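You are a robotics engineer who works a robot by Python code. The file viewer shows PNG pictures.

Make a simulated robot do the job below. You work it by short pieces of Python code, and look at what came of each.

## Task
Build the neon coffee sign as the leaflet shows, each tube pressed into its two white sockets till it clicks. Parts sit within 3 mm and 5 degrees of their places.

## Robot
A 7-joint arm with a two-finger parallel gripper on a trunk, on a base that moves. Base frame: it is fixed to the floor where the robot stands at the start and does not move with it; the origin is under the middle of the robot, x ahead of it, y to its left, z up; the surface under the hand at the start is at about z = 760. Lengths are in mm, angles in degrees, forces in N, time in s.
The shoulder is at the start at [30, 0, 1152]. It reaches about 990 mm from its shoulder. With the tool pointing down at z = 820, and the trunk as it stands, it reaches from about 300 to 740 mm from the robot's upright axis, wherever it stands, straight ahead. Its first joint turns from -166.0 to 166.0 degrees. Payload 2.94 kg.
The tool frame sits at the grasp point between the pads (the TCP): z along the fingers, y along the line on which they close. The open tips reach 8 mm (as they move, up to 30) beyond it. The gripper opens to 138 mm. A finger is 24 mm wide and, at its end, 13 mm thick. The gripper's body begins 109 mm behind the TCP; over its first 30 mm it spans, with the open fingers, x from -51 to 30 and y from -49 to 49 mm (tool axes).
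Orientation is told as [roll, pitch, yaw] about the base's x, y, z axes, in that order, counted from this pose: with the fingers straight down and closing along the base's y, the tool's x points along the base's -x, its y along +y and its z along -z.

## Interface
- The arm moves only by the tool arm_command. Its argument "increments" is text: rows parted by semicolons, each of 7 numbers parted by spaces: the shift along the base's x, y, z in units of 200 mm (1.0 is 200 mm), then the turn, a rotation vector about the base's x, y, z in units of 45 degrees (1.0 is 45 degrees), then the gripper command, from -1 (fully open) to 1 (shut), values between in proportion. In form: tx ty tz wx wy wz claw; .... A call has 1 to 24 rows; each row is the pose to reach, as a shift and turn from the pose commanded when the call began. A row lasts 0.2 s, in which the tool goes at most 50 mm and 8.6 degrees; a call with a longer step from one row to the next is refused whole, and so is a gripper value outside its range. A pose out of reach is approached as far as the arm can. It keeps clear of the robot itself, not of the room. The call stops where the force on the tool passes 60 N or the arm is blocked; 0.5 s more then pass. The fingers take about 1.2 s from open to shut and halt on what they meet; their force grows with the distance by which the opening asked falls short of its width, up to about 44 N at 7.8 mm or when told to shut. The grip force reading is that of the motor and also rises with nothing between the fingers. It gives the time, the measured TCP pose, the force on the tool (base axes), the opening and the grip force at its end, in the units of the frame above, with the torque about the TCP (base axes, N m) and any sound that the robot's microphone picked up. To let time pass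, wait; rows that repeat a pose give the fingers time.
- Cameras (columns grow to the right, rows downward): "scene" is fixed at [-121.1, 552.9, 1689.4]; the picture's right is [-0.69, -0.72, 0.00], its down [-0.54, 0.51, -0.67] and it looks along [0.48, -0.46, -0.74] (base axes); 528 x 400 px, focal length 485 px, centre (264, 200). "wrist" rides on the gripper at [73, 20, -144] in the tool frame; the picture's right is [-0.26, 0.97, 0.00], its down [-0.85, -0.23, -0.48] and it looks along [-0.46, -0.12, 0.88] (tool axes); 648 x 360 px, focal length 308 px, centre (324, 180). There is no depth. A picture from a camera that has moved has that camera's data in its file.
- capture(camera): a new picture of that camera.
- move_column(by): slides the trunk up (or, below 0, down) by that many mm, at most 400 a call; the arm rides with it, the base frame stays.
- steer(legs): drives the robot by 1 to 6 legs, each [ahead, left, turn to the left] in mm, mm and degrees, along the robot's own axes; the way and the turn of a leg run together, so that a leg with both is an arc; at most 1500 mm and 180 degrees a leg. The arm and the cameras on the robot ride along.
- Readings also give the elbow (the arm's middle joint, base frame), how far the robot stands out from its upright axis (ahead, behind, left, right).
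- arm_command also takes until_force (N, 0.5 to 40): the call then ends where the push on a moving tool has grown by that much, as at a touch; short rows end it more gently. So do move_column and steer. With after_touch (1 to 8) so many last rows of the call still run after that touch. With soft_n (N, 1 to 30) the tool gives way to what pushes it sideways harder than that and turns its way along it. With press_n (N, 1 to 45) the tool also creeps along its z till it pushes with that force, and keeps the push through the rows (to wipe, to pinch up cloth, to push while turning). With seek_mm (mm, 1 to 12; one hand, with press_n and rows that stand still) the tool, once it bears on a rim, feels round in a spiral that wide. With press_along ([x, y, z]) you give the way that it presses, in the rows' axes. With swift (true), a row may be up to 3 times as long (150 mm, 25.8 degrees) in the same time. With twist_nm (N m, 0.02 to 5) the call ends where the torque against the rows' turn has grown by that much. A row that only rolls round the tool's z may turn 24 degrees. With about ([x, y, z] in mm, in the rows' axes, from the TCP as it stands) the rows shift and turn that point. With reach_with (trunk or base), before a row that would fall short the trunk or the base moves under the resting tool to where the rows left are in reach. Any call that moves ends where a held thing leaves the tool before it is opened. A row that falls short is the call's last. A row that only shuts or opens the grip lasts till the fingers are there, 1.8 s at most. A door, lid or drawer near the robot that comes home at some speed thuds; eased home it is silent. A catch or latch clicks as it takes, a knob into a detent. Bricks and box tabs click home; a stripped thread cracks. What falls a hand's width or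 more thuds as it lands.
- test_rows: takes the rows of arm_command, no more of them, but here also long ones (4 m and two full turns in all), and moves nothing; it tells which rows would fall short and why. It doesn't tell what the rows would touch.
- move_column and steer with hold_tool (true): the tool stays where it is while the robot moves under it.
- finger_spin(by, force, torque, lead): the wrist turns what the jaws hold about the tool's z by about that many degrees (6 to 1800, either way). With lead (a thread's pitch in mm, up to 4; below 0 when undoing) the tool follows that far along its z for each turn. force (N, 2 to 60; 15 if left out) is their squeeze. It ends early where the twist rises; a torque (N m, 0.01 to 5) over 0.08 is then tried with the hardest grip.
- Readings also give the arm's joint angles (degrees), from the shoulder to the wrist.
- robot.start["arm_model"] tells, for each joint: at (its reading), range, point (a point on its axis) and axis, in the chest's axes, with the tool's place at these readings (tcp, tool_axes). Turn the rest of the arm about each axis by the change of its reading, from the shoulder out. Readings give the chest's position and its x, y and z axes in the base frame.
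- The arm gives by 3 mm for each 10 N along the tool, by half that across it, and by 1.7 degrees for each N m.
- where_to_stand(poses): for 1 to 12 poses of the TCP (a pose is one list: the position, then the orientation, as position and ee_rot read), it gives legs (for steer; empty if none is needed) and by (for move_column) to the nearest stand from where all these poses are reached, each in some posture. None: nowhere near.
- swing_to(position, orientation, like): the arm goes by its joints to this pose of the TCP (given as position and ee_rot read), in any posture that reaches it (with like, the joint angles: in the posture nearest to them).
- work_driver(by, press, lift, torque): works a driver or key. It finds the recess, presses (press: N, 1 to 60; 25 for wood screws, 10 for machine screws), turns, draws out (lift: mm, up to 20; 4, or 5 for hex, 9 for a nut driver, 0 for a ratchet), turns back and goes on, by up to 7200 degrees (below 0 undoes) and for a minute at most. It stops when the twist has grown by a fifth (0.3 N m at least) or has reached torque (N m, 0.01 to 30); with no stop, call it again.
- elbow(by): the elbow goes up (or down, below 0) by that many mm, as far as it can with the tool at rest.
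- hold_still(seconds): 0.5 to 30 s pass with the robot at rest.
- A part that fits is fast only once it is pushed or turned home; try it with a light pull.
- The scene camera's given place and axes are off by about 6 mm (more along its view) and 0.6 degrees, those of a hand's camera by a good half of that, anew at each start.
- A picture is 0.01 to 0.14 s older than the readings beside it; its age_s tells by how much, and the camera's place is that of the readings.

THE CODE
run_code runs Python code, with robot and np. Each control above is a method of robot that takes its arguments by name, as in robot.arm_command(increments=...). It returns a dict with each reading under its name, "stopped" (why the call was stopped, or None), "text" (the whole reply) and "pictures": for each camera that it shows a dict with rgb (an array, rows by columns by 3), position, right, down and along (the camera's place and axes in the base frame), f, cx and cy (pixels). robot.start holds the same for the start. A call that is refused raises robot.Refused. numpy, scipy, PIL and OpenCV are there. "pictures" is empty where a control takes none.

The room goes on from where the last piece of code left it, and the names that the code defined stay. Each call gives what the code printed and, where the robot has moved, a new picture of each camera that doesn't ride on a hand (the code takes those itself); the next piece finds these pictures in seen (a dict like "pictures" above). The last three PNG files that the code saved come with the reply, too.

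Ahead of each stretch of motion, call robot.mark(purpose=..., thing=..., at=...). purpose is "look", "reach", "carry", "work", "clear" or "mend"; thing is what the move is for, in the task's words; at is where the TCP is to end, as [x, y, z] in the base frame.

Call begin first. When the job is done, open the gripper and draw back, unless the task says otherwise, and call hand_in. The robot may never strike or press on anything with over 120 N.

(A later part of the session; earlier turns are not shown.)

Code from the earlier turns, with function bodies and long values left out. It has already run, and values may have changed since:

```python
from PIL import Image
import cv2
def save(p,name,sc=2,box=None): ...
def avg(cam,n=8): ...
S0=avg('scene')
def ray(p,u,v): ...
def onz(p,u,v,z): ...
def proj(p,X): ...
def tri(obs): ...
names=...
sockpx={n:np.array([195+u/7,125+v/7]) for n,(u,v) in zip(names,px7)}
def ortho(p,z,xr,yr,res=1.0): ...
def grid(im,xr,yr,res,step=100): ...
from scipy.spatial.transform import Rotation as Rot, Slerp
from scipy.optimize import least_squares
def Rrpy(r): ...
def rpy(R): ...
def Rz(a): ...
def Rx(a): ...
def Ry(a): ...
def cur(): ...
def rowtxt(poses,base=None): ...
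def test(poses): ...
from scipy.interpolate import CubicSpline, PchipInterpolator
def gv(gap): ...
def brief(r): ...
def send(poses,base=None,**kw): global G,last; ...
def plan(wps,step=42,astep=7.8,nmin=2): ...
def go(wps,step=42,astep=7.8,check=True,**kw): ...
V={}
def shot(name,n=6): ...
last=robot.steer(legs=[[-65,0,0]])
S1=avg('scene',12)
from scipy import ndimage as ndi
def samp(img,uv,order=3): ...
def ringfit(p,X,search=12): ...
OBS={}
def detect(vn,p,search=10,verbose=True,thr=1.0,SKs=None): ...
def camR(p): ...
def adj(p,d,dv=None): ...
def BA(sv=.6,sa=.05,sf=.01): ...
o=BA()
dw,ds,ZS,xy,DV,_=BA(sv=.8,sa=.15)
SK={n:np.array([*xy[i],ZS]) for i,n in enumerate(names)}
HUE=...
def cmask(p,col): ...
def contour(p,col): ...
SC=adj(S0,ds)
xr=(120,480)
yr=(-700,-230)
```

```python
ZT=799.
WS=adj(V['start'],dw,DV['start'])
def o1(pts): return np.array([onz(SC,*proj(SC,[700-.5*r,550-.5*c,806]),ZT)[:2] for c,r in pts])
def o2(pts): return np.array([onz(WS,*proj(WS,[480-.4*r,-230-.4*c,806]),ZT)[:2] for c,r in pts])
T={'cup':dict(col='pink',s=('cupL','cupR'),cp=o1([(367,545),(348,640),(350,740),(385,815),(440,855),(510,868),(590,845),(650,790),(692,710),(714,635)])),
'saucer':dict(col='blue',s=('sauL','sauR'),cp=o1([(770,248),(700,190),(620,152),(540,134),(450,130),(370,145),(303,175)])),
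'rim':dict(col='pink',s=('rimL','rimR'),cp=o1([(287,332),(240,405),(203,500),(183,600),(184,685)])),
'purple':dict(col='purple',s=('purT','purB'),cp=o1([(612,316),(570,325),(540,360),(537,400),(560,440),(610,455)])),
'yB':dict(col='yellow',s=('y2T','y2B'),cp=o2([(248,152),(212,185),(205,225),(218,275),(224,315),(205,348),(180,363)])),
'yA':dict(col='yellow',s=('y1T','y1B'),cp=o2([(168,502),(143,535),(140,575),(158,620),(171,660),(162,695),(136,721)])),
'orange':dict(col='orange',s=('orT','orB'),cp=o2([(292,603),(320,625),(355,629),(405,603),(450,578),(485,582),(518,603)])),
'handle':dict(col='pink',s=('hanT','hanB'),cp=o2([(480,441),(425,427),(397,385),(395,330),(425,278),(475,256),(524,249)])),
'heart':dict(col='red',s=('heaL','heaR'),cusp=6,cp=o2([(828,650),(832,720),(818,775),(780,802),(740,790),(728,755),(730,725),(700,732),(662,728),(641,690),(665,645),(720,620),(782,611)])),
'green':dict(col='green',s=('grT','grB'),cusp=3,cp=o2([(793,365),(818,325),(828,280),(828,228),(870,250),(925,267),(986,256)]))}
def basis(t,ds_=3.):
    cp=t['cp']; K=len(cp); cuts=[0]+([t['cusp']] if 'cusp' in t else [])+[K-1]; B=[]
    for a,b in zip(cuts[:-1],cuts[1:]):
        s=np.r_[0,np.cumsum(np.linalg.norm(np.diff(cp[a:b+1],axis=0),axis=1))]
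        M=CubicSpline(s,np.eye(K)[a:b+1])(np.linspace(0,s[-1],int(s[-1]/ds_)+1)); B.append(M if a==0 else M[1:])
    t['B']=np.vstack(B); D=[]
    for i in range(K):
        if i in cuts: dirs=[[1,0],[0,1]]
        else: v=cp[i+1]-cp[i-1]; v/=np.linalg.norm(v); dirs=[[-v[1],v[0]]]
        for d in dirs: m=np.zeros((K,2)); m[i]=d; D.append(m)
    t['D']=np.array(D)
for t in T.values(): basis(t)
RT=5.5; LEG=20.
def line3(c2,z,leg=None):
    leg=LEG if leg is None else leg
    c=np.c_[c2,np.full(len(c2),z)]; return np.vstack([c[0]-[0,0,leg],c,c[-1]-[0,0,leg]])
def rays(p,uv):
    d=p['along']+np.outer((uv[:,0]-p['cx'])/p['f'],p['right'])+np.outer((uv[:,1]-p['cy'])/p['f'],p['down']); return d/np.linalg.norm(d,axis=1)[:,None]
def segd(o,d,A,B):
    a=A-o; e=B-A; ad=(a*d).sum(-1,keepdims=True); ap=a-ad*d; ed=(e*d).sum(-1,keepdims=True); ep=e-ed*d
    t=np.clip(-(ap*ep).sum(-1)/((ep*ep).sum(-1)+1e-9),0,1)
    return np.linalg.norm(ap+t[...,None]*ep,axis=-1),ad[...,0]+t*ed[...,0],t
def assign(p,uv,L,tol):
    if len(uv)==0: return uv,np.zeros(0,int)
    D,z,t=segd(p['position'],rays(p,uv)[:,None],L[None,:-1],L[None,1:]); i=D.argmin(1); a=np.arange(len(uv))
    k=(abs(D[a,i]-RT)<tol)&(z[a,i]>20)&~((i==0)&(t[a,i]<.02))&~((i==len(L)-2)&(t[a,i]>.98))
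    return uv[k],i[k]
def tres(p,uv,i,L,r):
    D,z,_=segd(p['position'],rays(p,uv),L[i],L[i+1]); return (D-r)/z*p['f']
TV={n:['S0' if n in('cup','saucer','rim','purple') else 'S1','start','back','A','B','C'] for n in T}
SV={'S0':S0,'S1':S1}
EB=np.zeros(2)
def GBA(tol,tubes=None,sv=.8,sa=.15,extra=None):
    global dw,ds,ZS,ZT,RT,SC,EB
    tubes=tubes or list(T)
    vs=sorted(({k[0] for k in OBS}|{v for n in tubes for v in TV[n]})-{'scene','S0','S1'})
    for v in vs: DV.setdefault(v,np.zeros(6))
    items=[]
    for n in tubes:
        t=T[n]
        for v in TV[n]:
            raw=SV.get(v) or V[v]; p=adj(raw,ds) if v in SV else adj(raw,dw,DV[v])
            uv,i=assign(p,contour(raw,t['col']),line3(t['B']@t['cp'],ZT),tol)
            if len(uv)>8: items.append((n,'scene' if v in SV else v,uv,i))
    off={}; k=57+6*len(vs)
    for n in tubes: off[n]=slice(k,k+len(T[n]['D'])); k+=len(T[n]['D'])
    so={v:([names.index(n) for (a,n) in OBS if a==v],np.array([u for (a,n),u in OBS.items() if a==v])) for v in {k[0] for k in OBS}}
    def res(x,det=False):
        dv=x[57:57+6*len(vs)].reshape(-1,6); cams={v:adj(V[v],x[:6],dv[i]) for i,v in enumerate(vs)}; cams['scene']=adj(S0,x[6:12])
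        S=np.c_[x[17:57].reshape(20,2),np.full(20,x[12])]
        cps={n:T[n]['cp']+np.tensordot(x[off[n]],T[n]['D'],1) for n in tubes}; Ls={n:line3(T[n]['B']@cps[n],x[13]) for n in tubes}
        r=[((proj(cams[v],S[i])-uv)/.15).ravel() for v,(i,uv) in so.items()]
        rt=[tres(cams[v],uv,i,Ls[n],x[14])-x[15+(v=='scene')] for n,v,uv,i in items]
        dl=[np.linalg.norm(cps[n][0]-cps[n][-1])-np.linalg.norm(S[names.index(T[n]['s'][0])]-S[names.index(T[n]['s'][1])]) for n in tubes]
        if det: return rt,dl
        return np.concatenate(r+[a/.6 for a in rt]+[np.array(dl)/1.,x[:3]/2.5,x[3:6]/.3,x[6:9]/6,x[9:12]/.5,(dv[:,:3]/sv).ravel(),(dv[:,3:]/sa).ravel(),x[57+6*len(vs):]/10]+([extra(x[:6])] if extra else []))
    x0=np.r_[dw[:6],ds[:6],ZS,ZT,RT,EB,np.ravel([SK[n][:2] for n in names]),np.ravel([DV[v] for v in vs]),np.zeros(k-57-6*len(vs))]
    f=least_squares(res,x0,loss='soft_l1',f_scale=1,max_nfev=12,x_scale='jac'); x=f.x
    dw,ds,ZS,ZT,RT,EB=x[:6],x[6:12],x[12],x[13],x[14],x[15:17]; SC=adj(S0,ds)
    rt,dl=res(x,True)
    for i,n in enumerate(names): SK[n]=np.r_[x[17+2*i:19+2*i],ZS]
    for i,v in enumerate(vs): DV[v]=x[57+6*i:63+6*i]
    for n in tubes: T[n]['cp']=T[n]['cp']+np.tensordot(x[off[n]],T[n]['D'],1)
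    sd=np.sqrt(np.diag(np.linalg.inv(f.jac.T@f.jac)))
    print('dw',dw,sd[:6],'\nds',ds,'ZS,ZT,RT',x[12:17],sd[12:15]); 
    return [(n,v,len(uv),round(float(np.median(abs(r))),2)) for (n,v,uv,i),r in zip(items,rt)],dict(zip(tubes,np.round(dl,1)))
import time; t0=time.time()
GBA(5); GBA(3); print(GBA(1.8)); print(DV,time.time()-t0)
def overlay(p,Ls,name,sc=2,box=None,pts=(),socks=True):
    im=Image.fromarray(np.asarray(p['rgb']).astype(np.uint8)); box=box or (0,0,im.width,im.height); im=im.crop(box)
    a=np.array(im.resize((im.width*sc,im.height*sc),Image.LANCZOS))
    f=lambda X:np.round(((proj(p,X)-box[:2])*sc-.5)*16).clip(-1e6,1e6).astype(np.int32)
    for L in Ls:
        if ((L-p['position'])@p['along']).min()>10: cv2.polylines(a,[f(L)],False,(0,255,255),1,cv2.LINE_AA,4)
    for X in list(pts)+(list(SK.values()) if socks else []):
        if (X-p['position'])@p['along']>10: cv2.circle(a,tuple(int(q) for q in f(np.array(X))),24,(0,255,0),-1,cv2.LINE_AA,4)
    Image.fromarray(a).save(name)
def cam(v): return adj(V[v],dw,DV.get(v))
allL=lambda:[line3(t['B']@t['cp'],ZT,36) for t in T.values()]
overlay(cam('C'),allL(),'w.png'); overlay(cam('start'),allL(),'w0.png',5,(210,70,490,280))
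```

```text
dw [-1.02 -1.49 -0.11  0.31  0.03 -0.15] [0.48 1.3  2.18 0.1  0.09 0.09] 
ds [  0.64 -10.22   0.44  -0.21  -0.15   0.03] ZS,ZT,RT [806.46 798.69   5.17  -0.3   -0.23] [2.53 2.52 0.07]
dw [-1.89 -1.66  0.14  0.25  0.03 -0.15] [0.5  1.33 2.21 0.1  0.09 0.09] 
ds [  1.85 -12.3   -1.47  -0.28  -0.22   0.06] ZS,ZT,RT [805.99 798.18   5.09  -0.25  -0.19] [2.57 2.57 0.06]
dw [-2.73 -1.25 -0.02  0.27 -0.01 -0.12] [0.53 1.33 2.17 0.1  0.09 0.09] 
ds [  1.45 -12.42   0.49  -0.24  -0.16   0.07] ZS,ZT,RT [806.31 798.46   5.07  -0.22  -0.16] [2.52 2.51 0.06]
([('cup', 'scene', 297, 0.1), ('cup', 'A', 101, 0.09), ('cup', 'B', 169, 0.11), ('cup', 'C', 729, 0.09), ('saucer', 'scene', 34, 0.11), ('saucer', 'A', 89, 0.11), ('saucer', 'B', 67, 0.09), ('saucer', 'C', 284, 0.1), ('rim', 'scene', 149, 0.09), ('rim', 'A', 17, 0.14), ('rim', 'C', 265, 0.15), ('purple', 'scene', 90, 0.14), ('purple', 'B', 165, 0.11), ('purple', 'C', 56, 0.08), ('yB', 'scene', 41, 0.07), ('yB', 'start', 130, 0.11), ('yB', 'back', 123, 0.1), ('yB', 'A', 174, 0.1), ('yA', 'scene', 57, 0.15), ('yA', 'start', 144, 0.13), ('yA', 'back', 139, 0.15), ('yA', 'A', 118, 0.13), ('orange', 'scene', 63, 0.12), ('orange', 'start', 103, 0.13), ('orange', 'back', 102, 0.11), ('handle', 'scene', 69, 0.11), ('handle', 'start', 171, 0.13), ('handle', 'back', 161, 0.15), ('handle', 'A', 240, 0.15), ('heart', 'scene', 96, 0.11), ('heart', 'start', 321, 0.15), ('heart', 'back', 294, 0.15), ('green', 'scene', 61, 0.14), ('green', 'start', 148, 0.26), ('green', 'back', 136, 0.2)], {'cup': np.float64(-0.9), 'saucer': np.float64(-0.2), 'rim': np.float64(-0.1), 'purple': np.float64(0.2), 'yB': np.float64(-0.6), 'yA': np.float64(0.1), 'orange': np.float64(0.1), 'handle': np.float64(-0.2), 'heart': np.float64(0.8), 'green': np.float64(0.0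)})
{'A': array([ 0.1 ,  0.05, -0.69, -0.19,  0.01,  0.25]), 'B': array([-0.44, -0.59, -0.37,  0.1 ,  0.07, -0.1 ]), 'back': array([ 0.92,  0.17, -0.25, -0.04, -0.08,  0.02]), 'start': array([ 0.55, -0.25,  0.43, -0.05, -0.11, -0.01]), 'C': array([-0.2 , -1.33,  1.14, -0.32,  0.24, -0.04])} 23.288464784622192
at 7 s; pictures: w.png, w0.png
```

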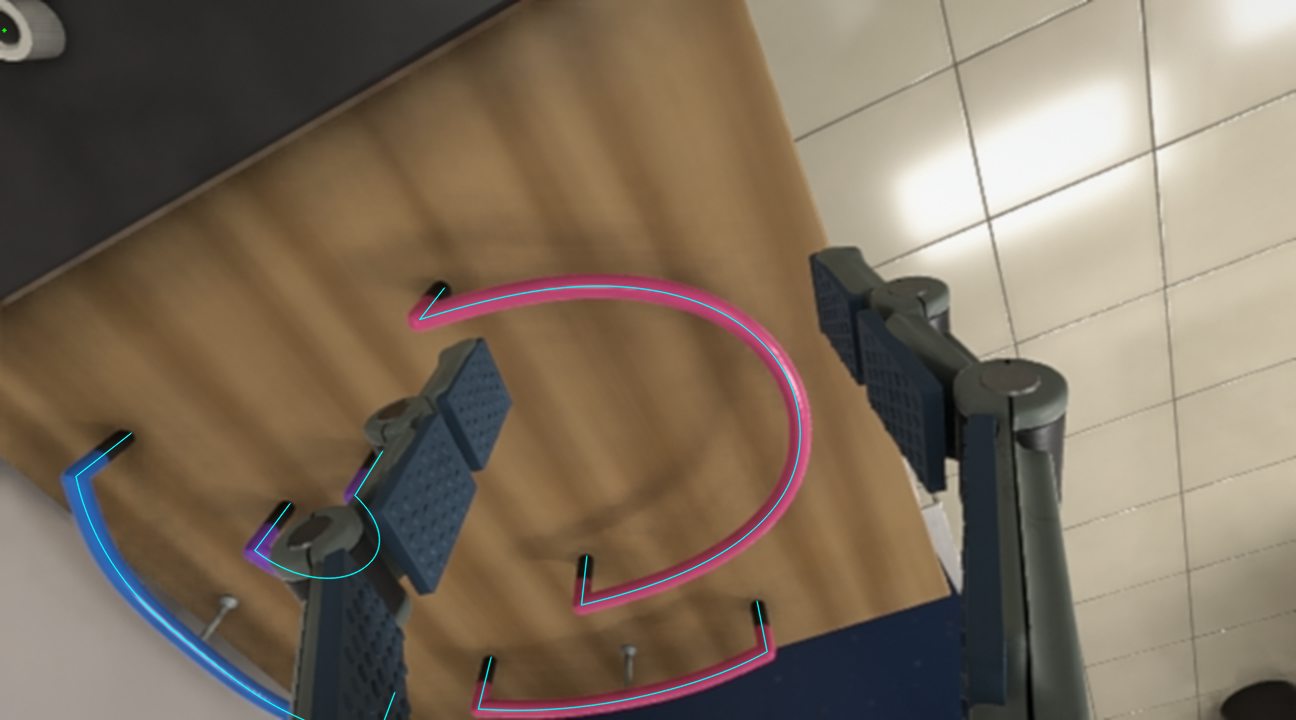

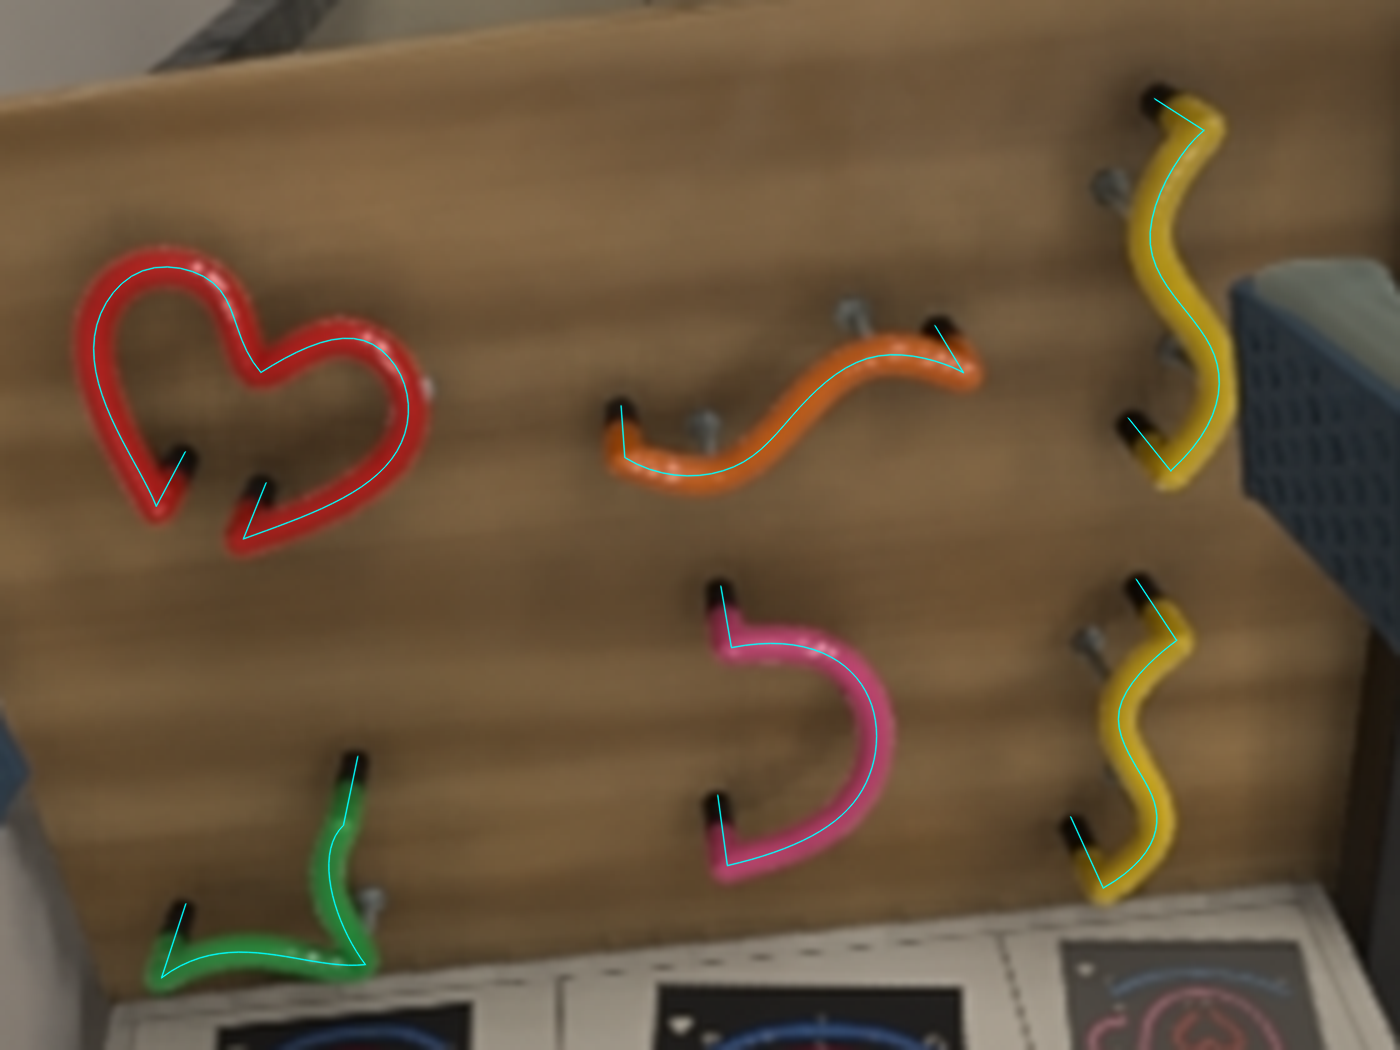

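```python
def crops(lst,name,sc=10,gam=.7):
    ims=[]
    for p,b in lst:
        a=(255*(np.asarray(p['rgb'])/255)**gam).astype(np.uint8); im=Image.fromarray(a).crop(b); ims.append(im.resize((im.width*sc,im.height*sc),Image.BICUBIC))
    o=Image.new('RGB',(sum(i.width for i in ims),max(i.height for i in ims))); x=0
    for i in ims: o.paste(i,(x,0)); x+=i.width
    o.save(name)
crops([(V['A'],(160,180,230,270)),(V['B'],(445,115,515,205))],'w0.png')
crops([(V['C'],(200,160,270,250)),(V['C'],(390,115,460,205))],'w.png')
```

```text
at 7 s; pictures: w0.png, w.png
```

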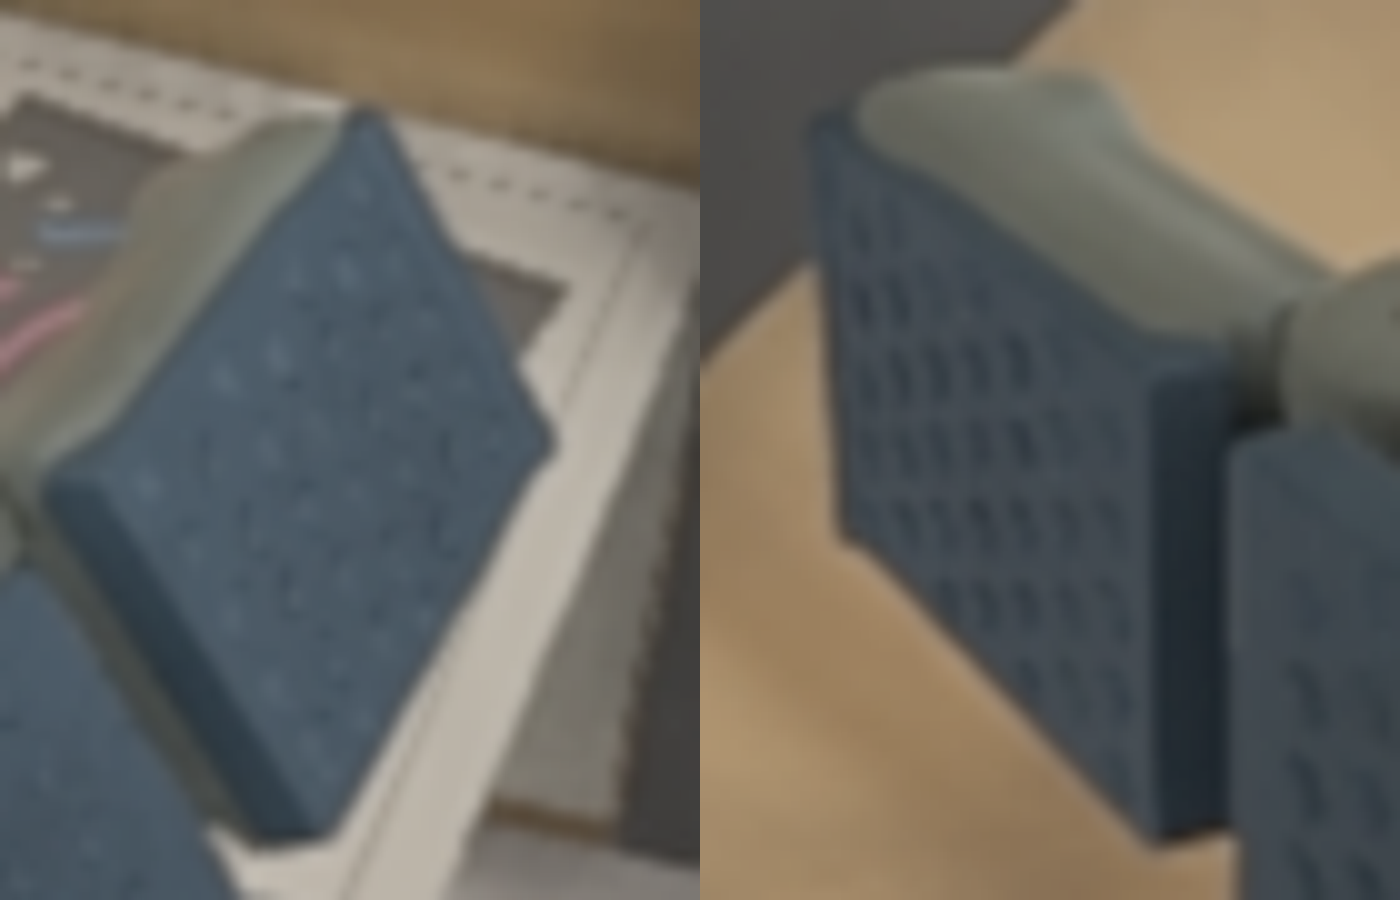

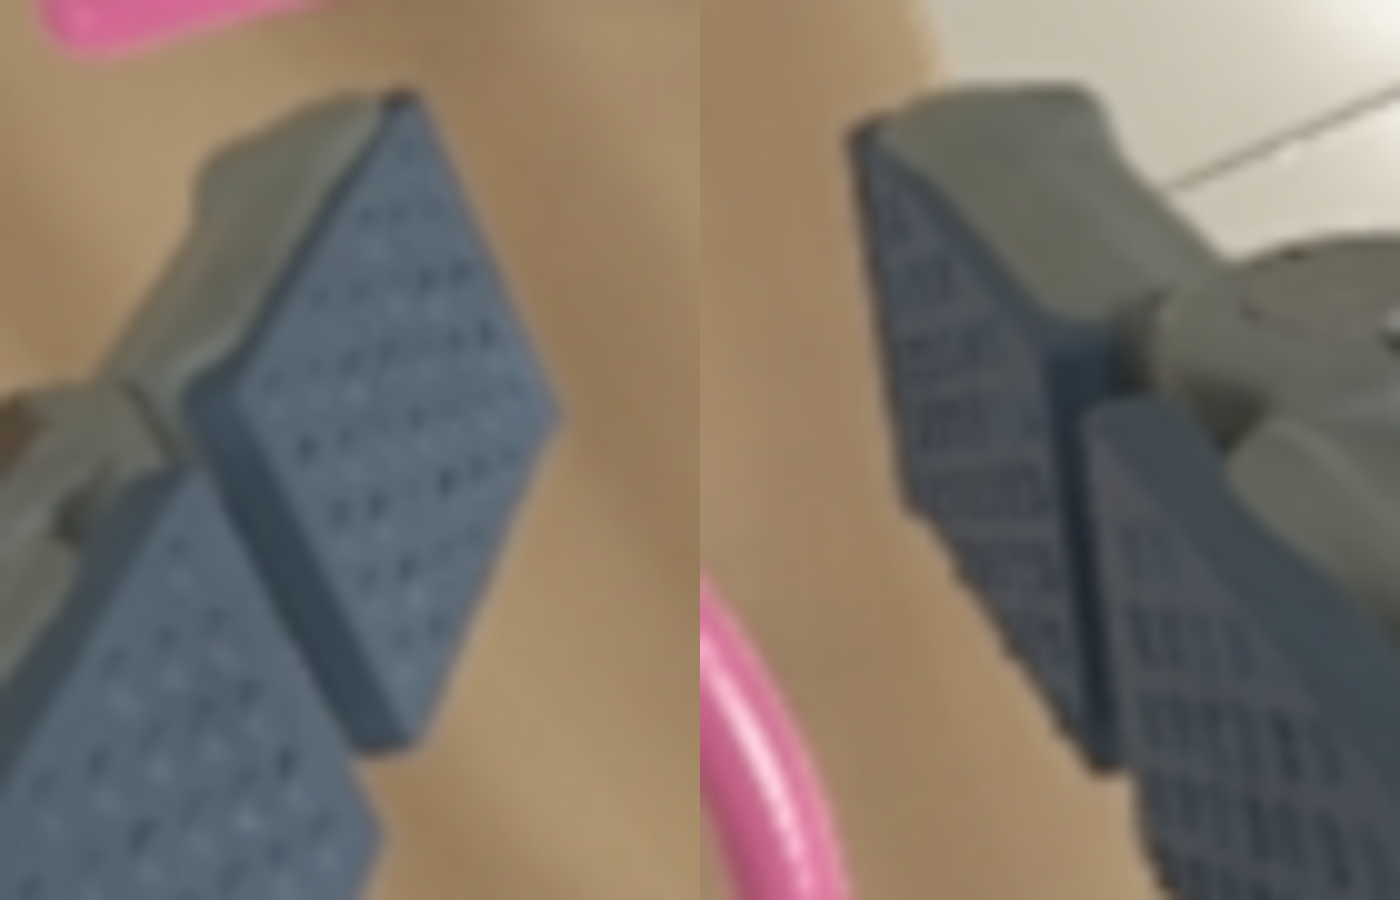

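```python
Rct=Rot.from_matrix([p['R'].T@camR(p) for p in V.values()]).mean().as_matrix(); pct=np.array([73,20,-144.])
CT0=dict(position=pct,right=Rct[:,0],down=Rct[:,1],along=Rct[:,2],f=307.5,cx=324.,cy=180.)
FC={137.9:[(197.8,190.3),(216.2,224.5),(455.6,127.2),(459.0,169.0)],94.8:[(242.0,168.8),(256.8,201.8),(404.3,128.0),(410.6,166.0)]}
for d in (np.zeros(6),dw):
    c=adj(CT0,d); print('cam',c['position'])
    for g,pts in FC.items():
        out=[]
        for i,(u,v) in enumerate(pts):
            o,dd=ray(c,u,v); y=g/2*(-1 if i<2 else 1); out.append(o+dd*(y-o[1])/dd[1])
        print(g,*out)
def frame(a,b,z):
    v=b[:2]-a[:2]; return np.r_[(a[:2]+b[:2])/2,z],Rz(np.degrees(np.arctan2(v[1],v[0])))
def local(n):
    t=T[n]; o,R=frame(t['cp'][0],t['cp'][-1],ZT); c=t['B']@t['cp']; return ((c-o[:2])@R[:2,:2]),o,R
for n in T:
    c,o,R=local(n); o2_,R2=frame(SK[T[n]['s'][0]],SK[T[n]['s'][1]],ZS)
    print(n,'L',(c[-1,0]*2).round(1),'mid',c[len(c)//2],'origin',o,'yaw',np.degrees(np.arctan2(R[1,0],R[0,0])).round(1),'target',o2_,np.degrees(np.arctan2(R2[1,0],R2[0,0])).round(1))
```

```text
cam [  73.   20. -144.]
137.9 [  8.8  -68.95   1.44] [-15.09 -68.95   1.34] [ 9.42 68.95 -0.79] [-13.66  68.95  -1.48]
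94.8 [  8.09 -47.4   17.93] [-15.79 -47.4   18.12] [ 9.73 47.4  13.67] [-12.86  47.4   12.14]
cam [  74.79   17.66 -143.42]
137.9 [ 12.72 -68.95  -1.28] [-10.62 -68.95  -1.19] [ 9.16 68.95  6.54] [-14.89  68.95   5.81]
94.8 [ 12.65 -47.4   13.52] [-10.51 -47.4   13.91] [ 7.32 47.4  27.2 ] [-16.95  47.4   25.43]
cup L 181.6 mid [  -5.6  -139.88] origin [409.44 274.37 798.46] yaw -104.0 target [412.91 -55.1  806.31] -97.4
saucer L 239.9 mid [  4.86 -37.33] origin [600.5  276.32 798.46] yaw 81.0 target [275.75 -37.55 806.31] -97.3
rim L 181.9 mid [  3.91 -18.25] origin [451.68 427.88 798.46] yaw 163.9 target [448.39 -59.82 806.31] -97.3
purple L 69.8 mid [  2.18 -38.83] origin [513.7  238.11 798.46] yaw 178.3 target [546.41  21.3  806.31] 172.4
yB L 91.5 mid [0.8  0.64] origin [ 382.62 -316.86  798.46] yaw 161.1 target [ 517.27 -116.28  806.31] 172.8
yA L 91.5 mid [1.64 1.59] origin [ 239.34 -291.61  798.46] yaw 170.4 target [529.88 -22.9  806.31] 172.5
orange L 91.5 mid [-2.56 -1.8 ] origin [ 241.9  -394.96  798.46] yaw -89.6 target [523.68 -69.56 806.31] 172.6
handle L 80.0 mid [-4.83 43.67] origin [ 347.44 -434.9   798.46] yaw -13.2 target [ 352.24 -164.1   806.31] 167.8
heart L 25.0 mid [ 1.29 48.92] origin [ 230.93 -558.42  798.46] yaw 51.0 target [315.47 -42.64 806.31] -97.4
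green L 89.4 mid [-3.03 39.09] origin [ 362.19 -593.57  798.46] yaw -60.6 target [ 519.84 -196.22  806.31] -147.0
at 7 s; pictures: none, as the robot has not moved
```

```python
def fingerres(d):
    c=adj(CT0,d); r=[]
    for g,pts in FC.items():
        out=[]
        for i,(u,v) in enumerate(pts):
            o,dd=ray(c,u,v); out.append(dd/dd[2])
        out=np.array(out); h=g/(out[2:,1].mean()-out[:2,1].mean()); P=c['position']+out*h
        r+=[P[:,0].mean()/.4,P[:,1].mean()/.2]
        if g>137: r.append((P[:,2].mean()-6)/2)
    return np.array(r)
GBA(1.8,extra=fingerres); print(GBA(1.8,extra=fingerres)[1],fingerres(dw),DV)
def grasp_pose(n,s,half=10):
    # point at arc fraction s, chord direction over the pad's width
    t=T[n]; c=t['B']@t['cp']; L=np.r_[0,np.cumsum(np.linalg.norm(np.diff(c,axis=0),axis=1))]
    f=lambda x:np.array([np.interp(x,L,c[:,0]),np.interp(x,L,c[:,1])]); x=s*L[-1]
    a,b,m=f(x-half),f(x+half),f(x); return np.r_[(m+(a+b)/2)/2,ZT],np.degrees(np.arctan2(*(b-a)[::-1]))
gp,ga=grasp_pose('cup',.5,12); print(gp,ga)
crops([(V['B'],(265,65,325,125)),(V['B'],(145,0,195,60))],'w0.png',12)
robot.mark(purpose='reach',thing='pink cup tube',at=[*gp[:2],ZT+20])
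go([(gp+[0,0,50],Rrpy([0,0,ga+180]),gv(36))]); shot('D'); overlay(cam('D'),allL(),'w.png',pts=[gp])
```

```text
dw [-1.72 -3.42  2.33  0.27  0.09 -0.16] [0.33 1.12 1.94 0.1  0.09 0.09] 
ds [  2.27 -10.41  -0.43  -0.28  -0.24   0.04] ZS,ZT,RT [802.73 794.85   5.07  -0.22  -0.16] [2.28 2.27 0.06]
dw [-1.71 -3.46  2.59  0.27  0.11 -0.27] [0.33 1.09 1.88 0.1  0.09 0.09] 
ds [  3.11 -10.14  -2.85  -0.31  -0.32  -0.04] ZS,ZT,RT [801.8  793.94   5.08  -0.22  -0.16] [2.22 2.21 0.06]
{'cup': np.float64(-0.7), 'saucer': np.float64(-0.2), 'rim': np.float64(0.0), 'purple': np.float64(0.2), 'yB': np.float64(-0.6), 'yA': np.float64(0.1), 'orange': np.float64(0.0), 'handle': np.float64(-0.2), 'heart': np.float64(0.8), 'green': np.float64(-0.4)} [-0.15 -0.54 -0.6  -0.95 -0.17] {'A': array([ 0.44, -0.5 , -0.72, -0.2 , -0.06,  0.23]), 'B': array([ 0.07, -0.28, -0.44,  0.1 ,  0.01, -0.11]), 'back': array([ 0.7 , -1.49, -0.11, -0.12, -0.11, -0.04]), 'start': array([ 0.58, -1.79,  0.55, -0.13, -0.14, -0.06]), 'C': array([ 0.  ,  0.19,  0.59, -0.28,  0.12,  0.03])}
[272.75 311.28 793.94] -104.40050438195557
t 8.2 pos [273.7, 307.8, 845.2] rot [-0.1, 0.1, 75.4] F [-0.6, -0.1, 0.3] T [-0.02, -0.04, 0.01] gap 36.0 gf 0.0 stop None
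  q [-22.5, 41.4, 27.1, 115.4, -35.5, 31.5, -0.7] base [-64.3, 4.2, 0.1] {"joints allow a turn about the tool's z of": [260.0, -200.0]}
at 8 s; pictures: scene, w0.png, w.png
```

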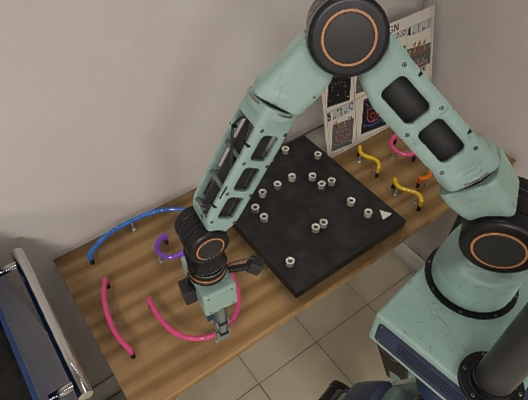

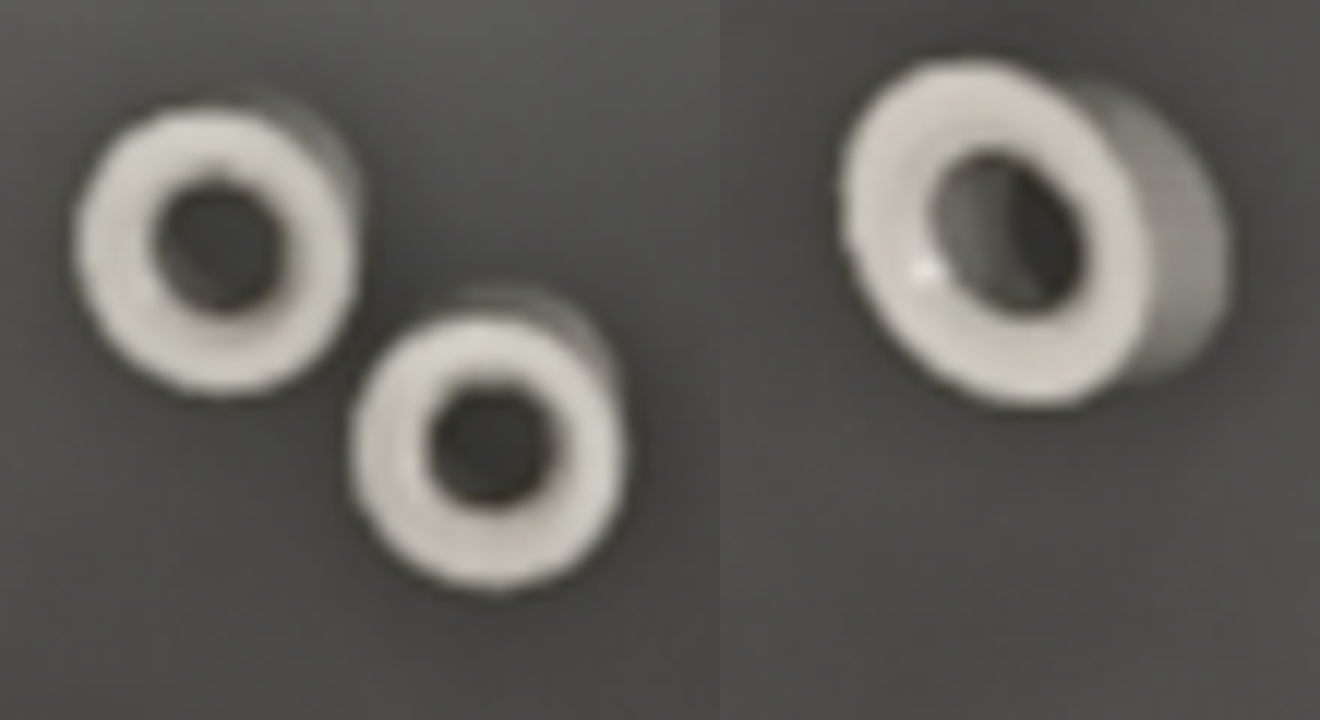

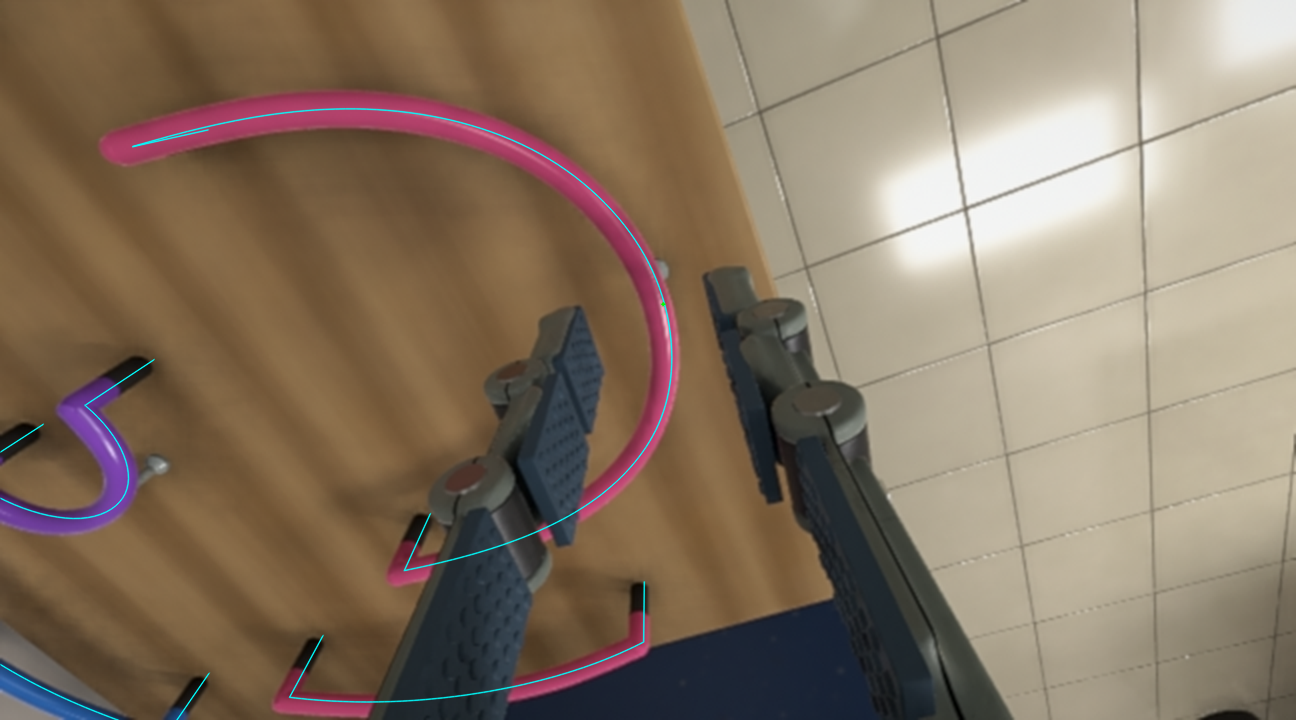

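```python
for n in ('cup','rim','purple','saucer'): TV[n].append('D')
GBA(4,extra=fingerres,sa=.2); GBA(2,extra=fingerres,sa=.2); o=GBA(1.5,extra=fingerres,sa=.2); print([a for a in o[0] if a[1] in 'CD'],o[1],fingerres(dw),DV)
def toolpose(p):
    c=adj(CT0,dw); R=camR(p)@camR(c).T; return p['position']-R@c['position'],R
for v in V:
    a,R=toolpose(cam(v)); print(v,a-V[v]['tcp'],Rot.from_matrix(R@V[v]['R'].T).as_rotvec(degrees=True))
gp,ga=grasp_pose('cup',.5,12); a,R=toolpose(cam('D')); print(gp,ga,R.T@(gp-a),rpy(R))
crops([(V['D'],(260,120,400,230))],'w0.png',8); overlay(cam('D'),allL(),'w.png',pts=[gp])
```

```text
dw [-1.92 -3.09  2.31  0.35  0.15 -0.14] [0.36 1.13 1.95 0.12 0.1  0.1 ] 
ds [  2.42 -11.05  -0.07  -0.27  -0.26   0.02] ZS,ZT,RT [802.93 795.07   5.09  -0.25  -0.19] [2.27 2.27 0.03]
dw [-1.83 -3.08  2.05  0.34  0.11 -0.04] [0.35 1.16 2.03 0.11 0.1  0.1 ] 
ds [  1.44 -11.32   2.45  -0.25  -0.16   0.09] ZS,ZT,RT [803.82 795.92   5.02  -0.19  -0.15] [2.36 2.35 0.03]
dw [-1.75 -3.25  2.33  0.32  0.1  -0.11] [0.34 1.12 1.94 0.11 0.1  0.1 ] 
ds [  2.22 -11.45  -0.38  -0.3   -0.24   0.05] ZS,ZT,RT [803.02 795.13   5.03  -0.19  -0.14] [2.26 2.26 0.03]
[('cup', 'C', 729, 0.1), ('cup', 'D', 869, 0.13), ('saucer', 'C', 284, 0.11), ('saucer', 'D', 71, 0.1), ('rim', 'C', 265, 0.17), ('rim', 'D', 231, 0.15), ('purple', 'C', 56, 0.08), ('purple', 'D', 236, 0.1)] {'cup': np.float64(-0.7), 'saucer': np.float64(0.1), 'rim': np.float64(-0.1), 'purple': np.float64(-0.0), 'yB': np.float64(-0.6), 'yA': np.float64(0.1), 'orange': np.float64(0.0), 'handle': np.float64(-0.1), 'heart': np.float64(0.7), 'green': np.float64(-0.4)} [-0.02 -0.61 -0.73 -0.79 -0.25] {'A': array([ 0.55, -0.69, -0.61, -0.26, -0.13,  0.24]), 'B': array([ 0.37, -0.86, -0.23,  0.06, -0.07, -0.09]), 'back':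 array([ 0.71, -0.75, -0.06, -0.19, -0.15, -0.02]), 'start': array([ 0.47, -1.18,  0.61, -0.2 , -0.18, -0.05]), 'C': array([ 0.67, -0.9 ,  0.71, -0.26,  0.03,  0.01]), 'D': array([-0.71,  0.63, -0.34, -0.1 ,  0.11, -0.18])}
start [ 1.24 -0.88 -0.8 ] [-0.2  -0.18  0.02]
back [ 0.94 -2.24  0.49] [-0.2  -0.17  0.02]
A [ 2.24 -1.52  0.39] [-0.23 -0.14  0.15]
B [ 0.34 -1.21  0.71] [ 0.12 -0.08 -0.1 ]
C [ 0.22 -1.11  0.31] [-0.36  0.    0.  ]
D [-0.28 -1.59  0.12] [-0.17  0.08  0.  ]
[273.98 309.82 795.13] -104.22323505329041 [-3.87  0.42 50.17] [-0.06  0.28 75.4 ]
at 8 s; pictures: w0.png, w.png
```

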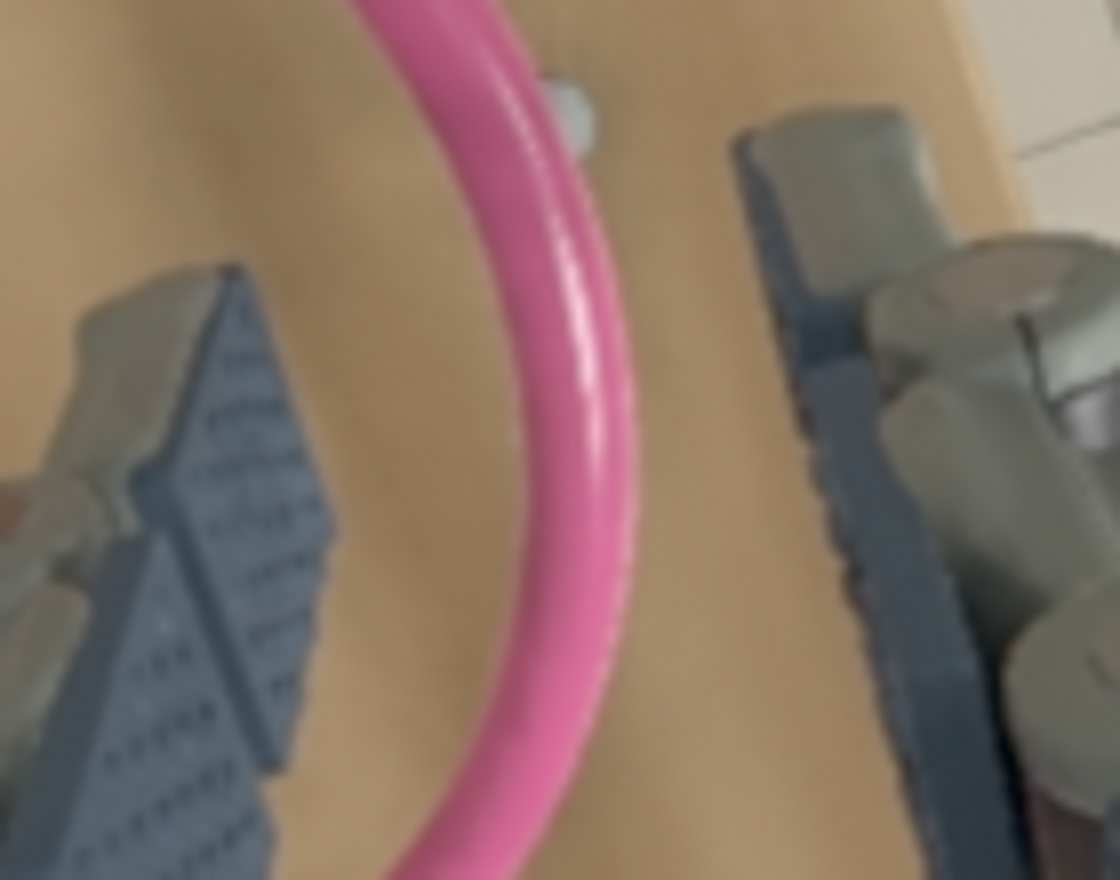

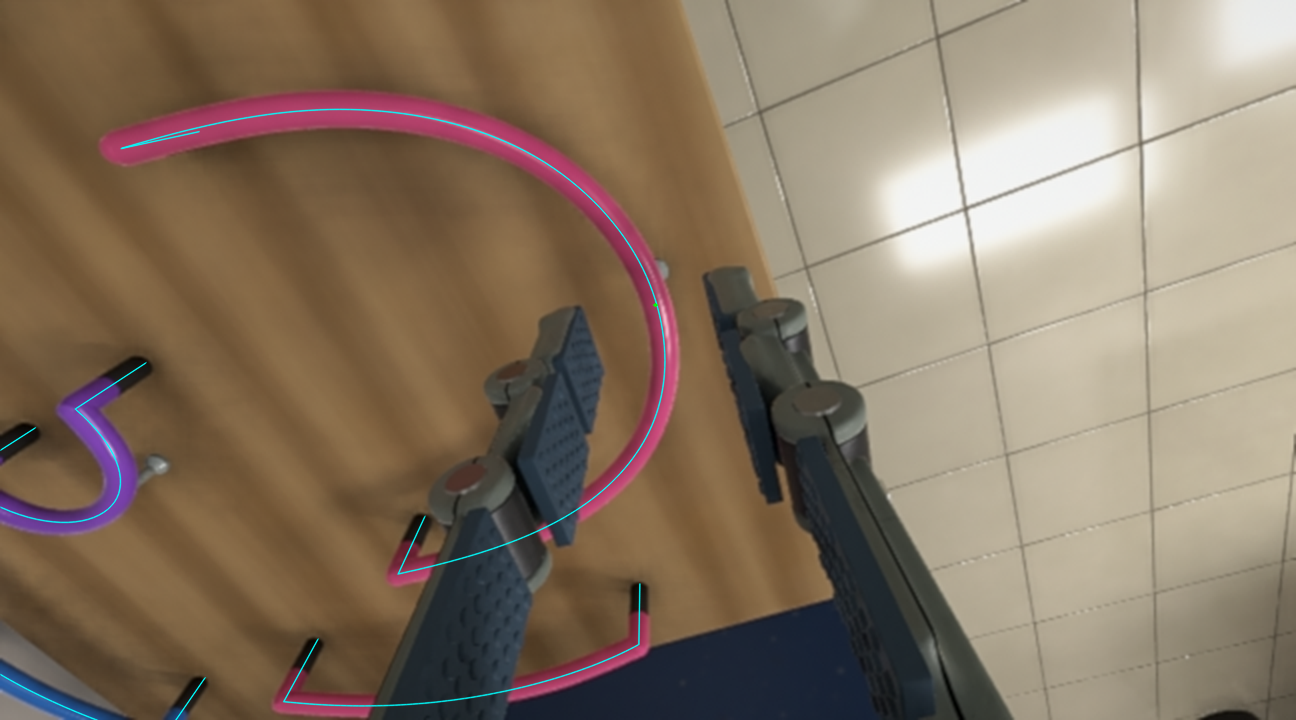

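```python
c=adj(CT0,dw); o=np.array([ray(c,*uv)[1] for uv in [(290.75,152.75),(351.1,137.9),(302.5,186),(281,180),(295.5,217)]]); o/=o[:,2:]
h=36/(o[1,1]-o[0,1]); print(c['position']+o[:3]*h); print([c['position']+k*(-18-c['position'][1])/k[1] for k in o[3:]])
EST=None
def cur():
    if EST is not None and EST[0] is last: return EST[1].copy(),EST[2].copy()
    return np.array(last['position'],float),Rrpy(last['ee_rot'])
def setest(p):
    global EST; EST=(last,*toolpose(p))
def shot(name,n=6):
    p=avg('wrist',n); p['tcp'],p['R']=np.array(last['position'],float),Rrpy(last['ee_rot']); p['gap']=last['finger_gap']; V[name]=p; return p
setest(cam('D'))
tipz=(c['position']+o[0]*h)[2]; assert 24<tipz<34
Rg=Rrpy([0,0,ga+180])
go([(gp+[0,0,19],Rg,gv(28))],step=20)
p,R=cur(); send([(p,R,1.0)])
shot('E'); overlay(cam('E'),allL(),'w.png',pts=[gp]); print(last['text'])
```

```text
[[ 11.94 -18.06  25.25]
 [ 11.73  17.94  25.25]
 [-11.11 -17.92  25.25]]
[array([ 14.94, -18.  , -13.89]), array([ -7.28, -18.  , -13.12])]
t 9.4 pos [273.6, 313.1, 813.6] rot [-0.1, 0.0, 75.8] F [0.4, -0.2, 1.1] T [0.02, -0.02, 0.0] gap 27.5 gf 0.0 stop None
  q [-25.8, 45.7, 23.7, 114.0, -38.0, 28.0, 1.6] base [-64.3, 4.2, 0.1] {"joints allow a turn about the tool's z of": [260.0, -200.0]}
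t 10.2 pos [272.1, 311.9, 813.1] rot [-0.1, 0.0, 75.8] F [0.8, 0.8, -0.2] T [-0.04, -0.02, -0.02] gap 11.1 gf 43.9 stop None
  q [-25.8, 45.6, 23.7, 114.3, -38.1, 27.8, 1.7] base [-64.3, 4.2, 0.1] {'mean force': [0.05, 0.16, -0.17], "joints allow a turn about the tool's z of": [260.0, -200.0]}
time_s: 10.2
position: [272.1, 311.9, 813.1]
ee_rot: [-0.1, 0.0, 75.8]
force: [0.8, 0.8, -0.2]
mean force: [0.05, 0.16, -0.17]
wrist_torque: [-0.04, -0.02, -0.02]
finger_gap: 11.1
gripper_force: 43.9
joint angles: [-25.8, 45.6, 23.7, 114.3, -38.1, 27.8, 1.7]
elbow: [211.2, 133.9, 1382.4]
joints allow a turn about the tool's z of: [260.0, -200.0]
trunk travel left (down, up): [-372.0, 81.0]
robot x, y, heading: [-64.3, 4.2, 0.1]
stands out: [391.0, 283.0, 365.0, 283.0]
chest position: [-65.8, 0.6, 1152.8]
chest axes: [[1.0, 0.0, 0.0], [0.0, 1.0, 0.0], [0.0, 0.0, 1.0]]
at 10 s; pictures: scene, w.png
```

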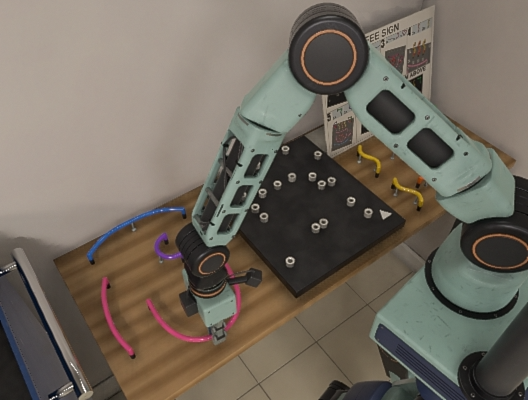

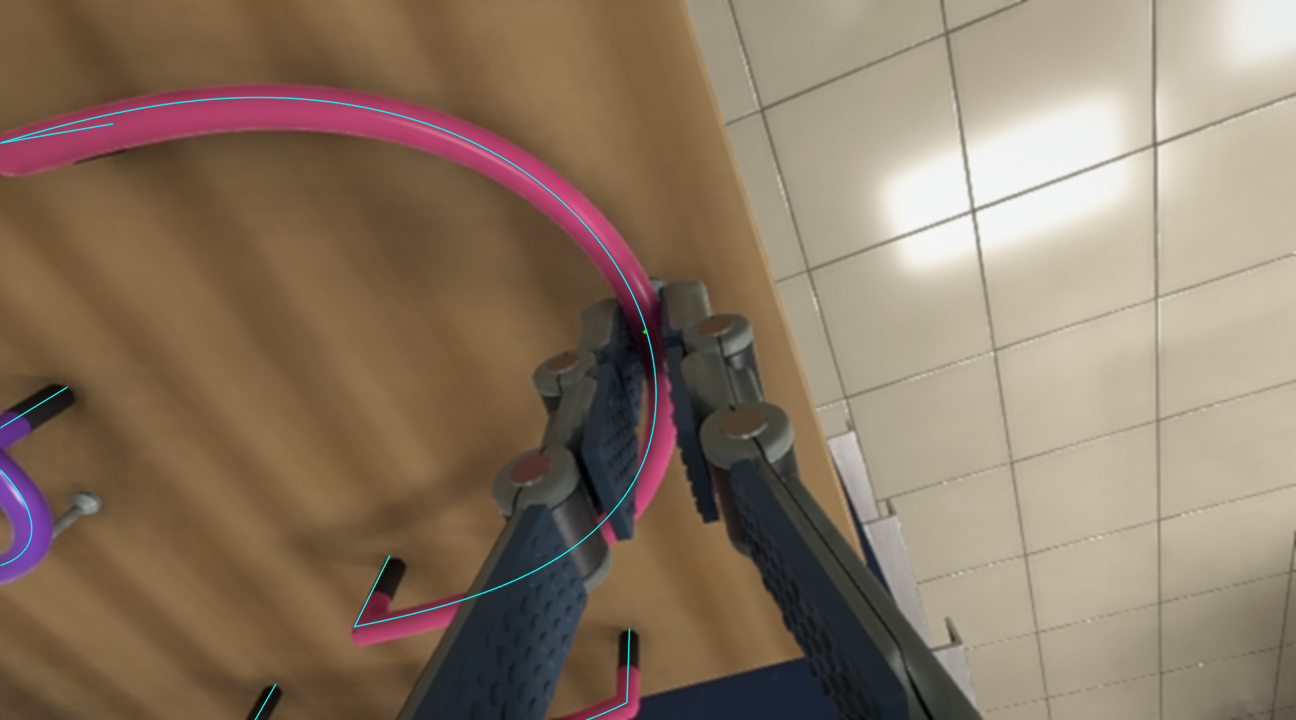

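```python
HP=35.
M={}
def freeze(n):
    c,o,R=local(n); M[n]=dict(c=c,o=o,R=R,state='table')
for n in T: freeze(n)
def Lw(n,o=None,R=None,leg=None):
    m=M[n]; o=m['o'] if o is None else o; R=m['R'] if R is None else R
    return line3(m['c'],0,leg)@R.T+o
def fitpose(raw,p,n,o,R,piv,sp=(3,3,3),sr=(3,3,3),tols=(4,2,1.2,1.),name=''):
    uv0=contour(raw,T[n]['col']); x=np.zeros(6)
    def mv(x):
        Q=Rot.from_rotvec(x[3:],degrees=True).as_matrix(); return piv+Q@(o-piv)+x[:3],Q@R
    for tol in tols:
        uv,i=assign(p,uv0,Lw(n,*mv(x)),tol)
        f=least_squares(lambda x:np.r_[(tres(p,uv,i,Lw(n,*mv(x)),RT)-EB[0])/.5,x[:3]/sp,x[3:]/sr],x,loss='soft_l1',f_scale=.7); x=f.x
    sd=np.sqrt(np.diag(np.linalg.inv(f.jac.T@f.jac)))
    print('fit',n,name,len(uv),'med',np.median(abs(f.fun[:len(uv)])*.5).round(2),'x',x,'sd',sd)
    return mv(x)
def locate(v,use=None,socks=True,excl=(),search=4):
    raw=V[v]; x=np.zeros(6); so={}
    use=[n for n in M if M[n]['state'] in('table','done')] if use is None else use
    for tol in (4,2,1.2):
        p=adj(raw,dw,x); it=[]
        if socks and tol>1.5:
            so={}
            for n in names:
                if n in excl or n in USED: continue
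                r=ringfit(p,SK[n],search if tol>3 else 1.5)
                if r is not None and r[3]<.9 and 4.3<r[1]<5.8 and 9.6<r[2]<10.8: so[n]=r[0]
        for n in use:
            uv,i=assign(p,contour(raw,T[n]['col']),Lw(n),tol)
            if len(uv)>15: it.append((Lw(n),uv,i))
        def res(x):
            p=adj(raw,dw,x)
            return np.concatenate([(proj(p,SK[n])-u)/.2 for n,u in so.items()]+[(tres(p,uv,i,L,RT)-EB[0])/1.2 for L,uv,i in it]+[x[:3]/1.2,x[3:]/.25])
        f=least_squares(res,x,loss='soft_l1',f_scale=1.5); x=f.x
    DV[v]=x; V[v]['so']=so; p=cam(v)
    print('locate',v,x,'tube pts',[len(a[1]) for a in it],{n:tuple(np.round(onz(p,*u,SK[n][2])-SK[n],1)[:2].tolist()) for n,u in so.items()})
    return p
USED=set()
CT=adj(CT0,dw)
def first_inhand(v,n,gz=19):
    M[n]['state']='hand'; p=locate(v); setest(p); a,R=toolpose(p)
    M[n]['h']=fitpose(V[v],CT,n,R.T@(M[n]['o']-a),R.T@M[n]['R'],np.array([0,0,gz]),sr=(1,1,3),sp=(2,2,1))
    M[n]['gz']=gz
def target(n,h):
    # tool pose that puts the pin tips h above the socket tops
    o,R=frame(SK[T[n]['s'][0]],SK[T[n]['s'][1]],ZS+HP+h); oh,Rh=M[n]['h']; Rt=R@Rh.T
    return o-Rt@oh,Rt
first_inhand('E','cup')
pt,Rt=target('cup',8); print(pt,rpy(Rt))
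p,R=cur()
robot.mark(purpose='carry',thing='pink cup tube',at=list(target('cup',-10)[0]))
go([(p+[0,0,45],R,1),(p+[5,-70,80],R,1),(pt+[5,50,28],Rt,1),(pt,Rt,1)],step=36)
def check(v,n,sr=(2,2,2),draw=True):
    shot(v); p=locate(v); setest(p); a,R=toolpose(p)
    M[n]['h']=fitpose(V[v],CT,n,*M[n]['h'],np.array([0,0,M[n]['gz']]),sr=sr,sp=(1,1,1))
    oh,Rh=M[n]['h']; L=Lw(n,a+R@oh,R@Rh,HP)
    print('pin tips - sockets',L[0]-SK[T[n]['s'][0]],L[-1]-SK[T[n]['s'][1]],'tilt',np.degrees((R@Rh)[:2,2]),'tool',a,rpy(R))
    if draw: overlay(p,[L],'w.png')
    return L
L=check('F','cup')
```

```text
locate E [-0.69 -0.79  0.12  0.02  0.09 -0.15] tube pts [47, 101] {}
fit cup  870 med 0.13 x [-0.3   2.17 -0.97 -0.27  0.12 -0.64] sd [0.11 0.03 0.13 0.08 0.08 0.05]
[274.8 -35.5 863.3] [-0.36  0.03 81.62]
t 13.3 pos [275.0, -32.8, 862.7] rot [-0.3, 0.0, 81.8] F [-0.4, 0.5, 0.3] T [0.02, 0.04, 0.03] gap 8.9 gf 43.9 stop None
  q [29.6, 27.7, 25.6, 139.3, -38.3, 18.9, -51.7] base [-64.3, 4.2, 0.1] {"joints allow a turn about the tool's z of": [330.0, -150.0]}
locate F [ 0.48 -3.22 -0.71  0.37 -0.06  0.07] tube pts [] {'orB': (-0.4, -0.2), 'y2B': (0.2, 0.0), 'rimL': (0.3, 0.1), 'cupL': (-0.4, -0.2), 'heaR': (0.0, 0.1)}
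fit cup  742 med 0.36 x [  4.1    0.34 -25.69  -6.55 -10.23  -2.44] sd [0.22 0.03 0.14 0.14 0.14 0.13]
pin tips - sockets [-6.99  9.33 35.84] [ 0.1  12.48  1.62] tilt [  5.24 -11.23] tool [275.43 -35.18 862.75] [-0.3  -0.35 81.81]
at 13 s; pictures: scene, w.png
```

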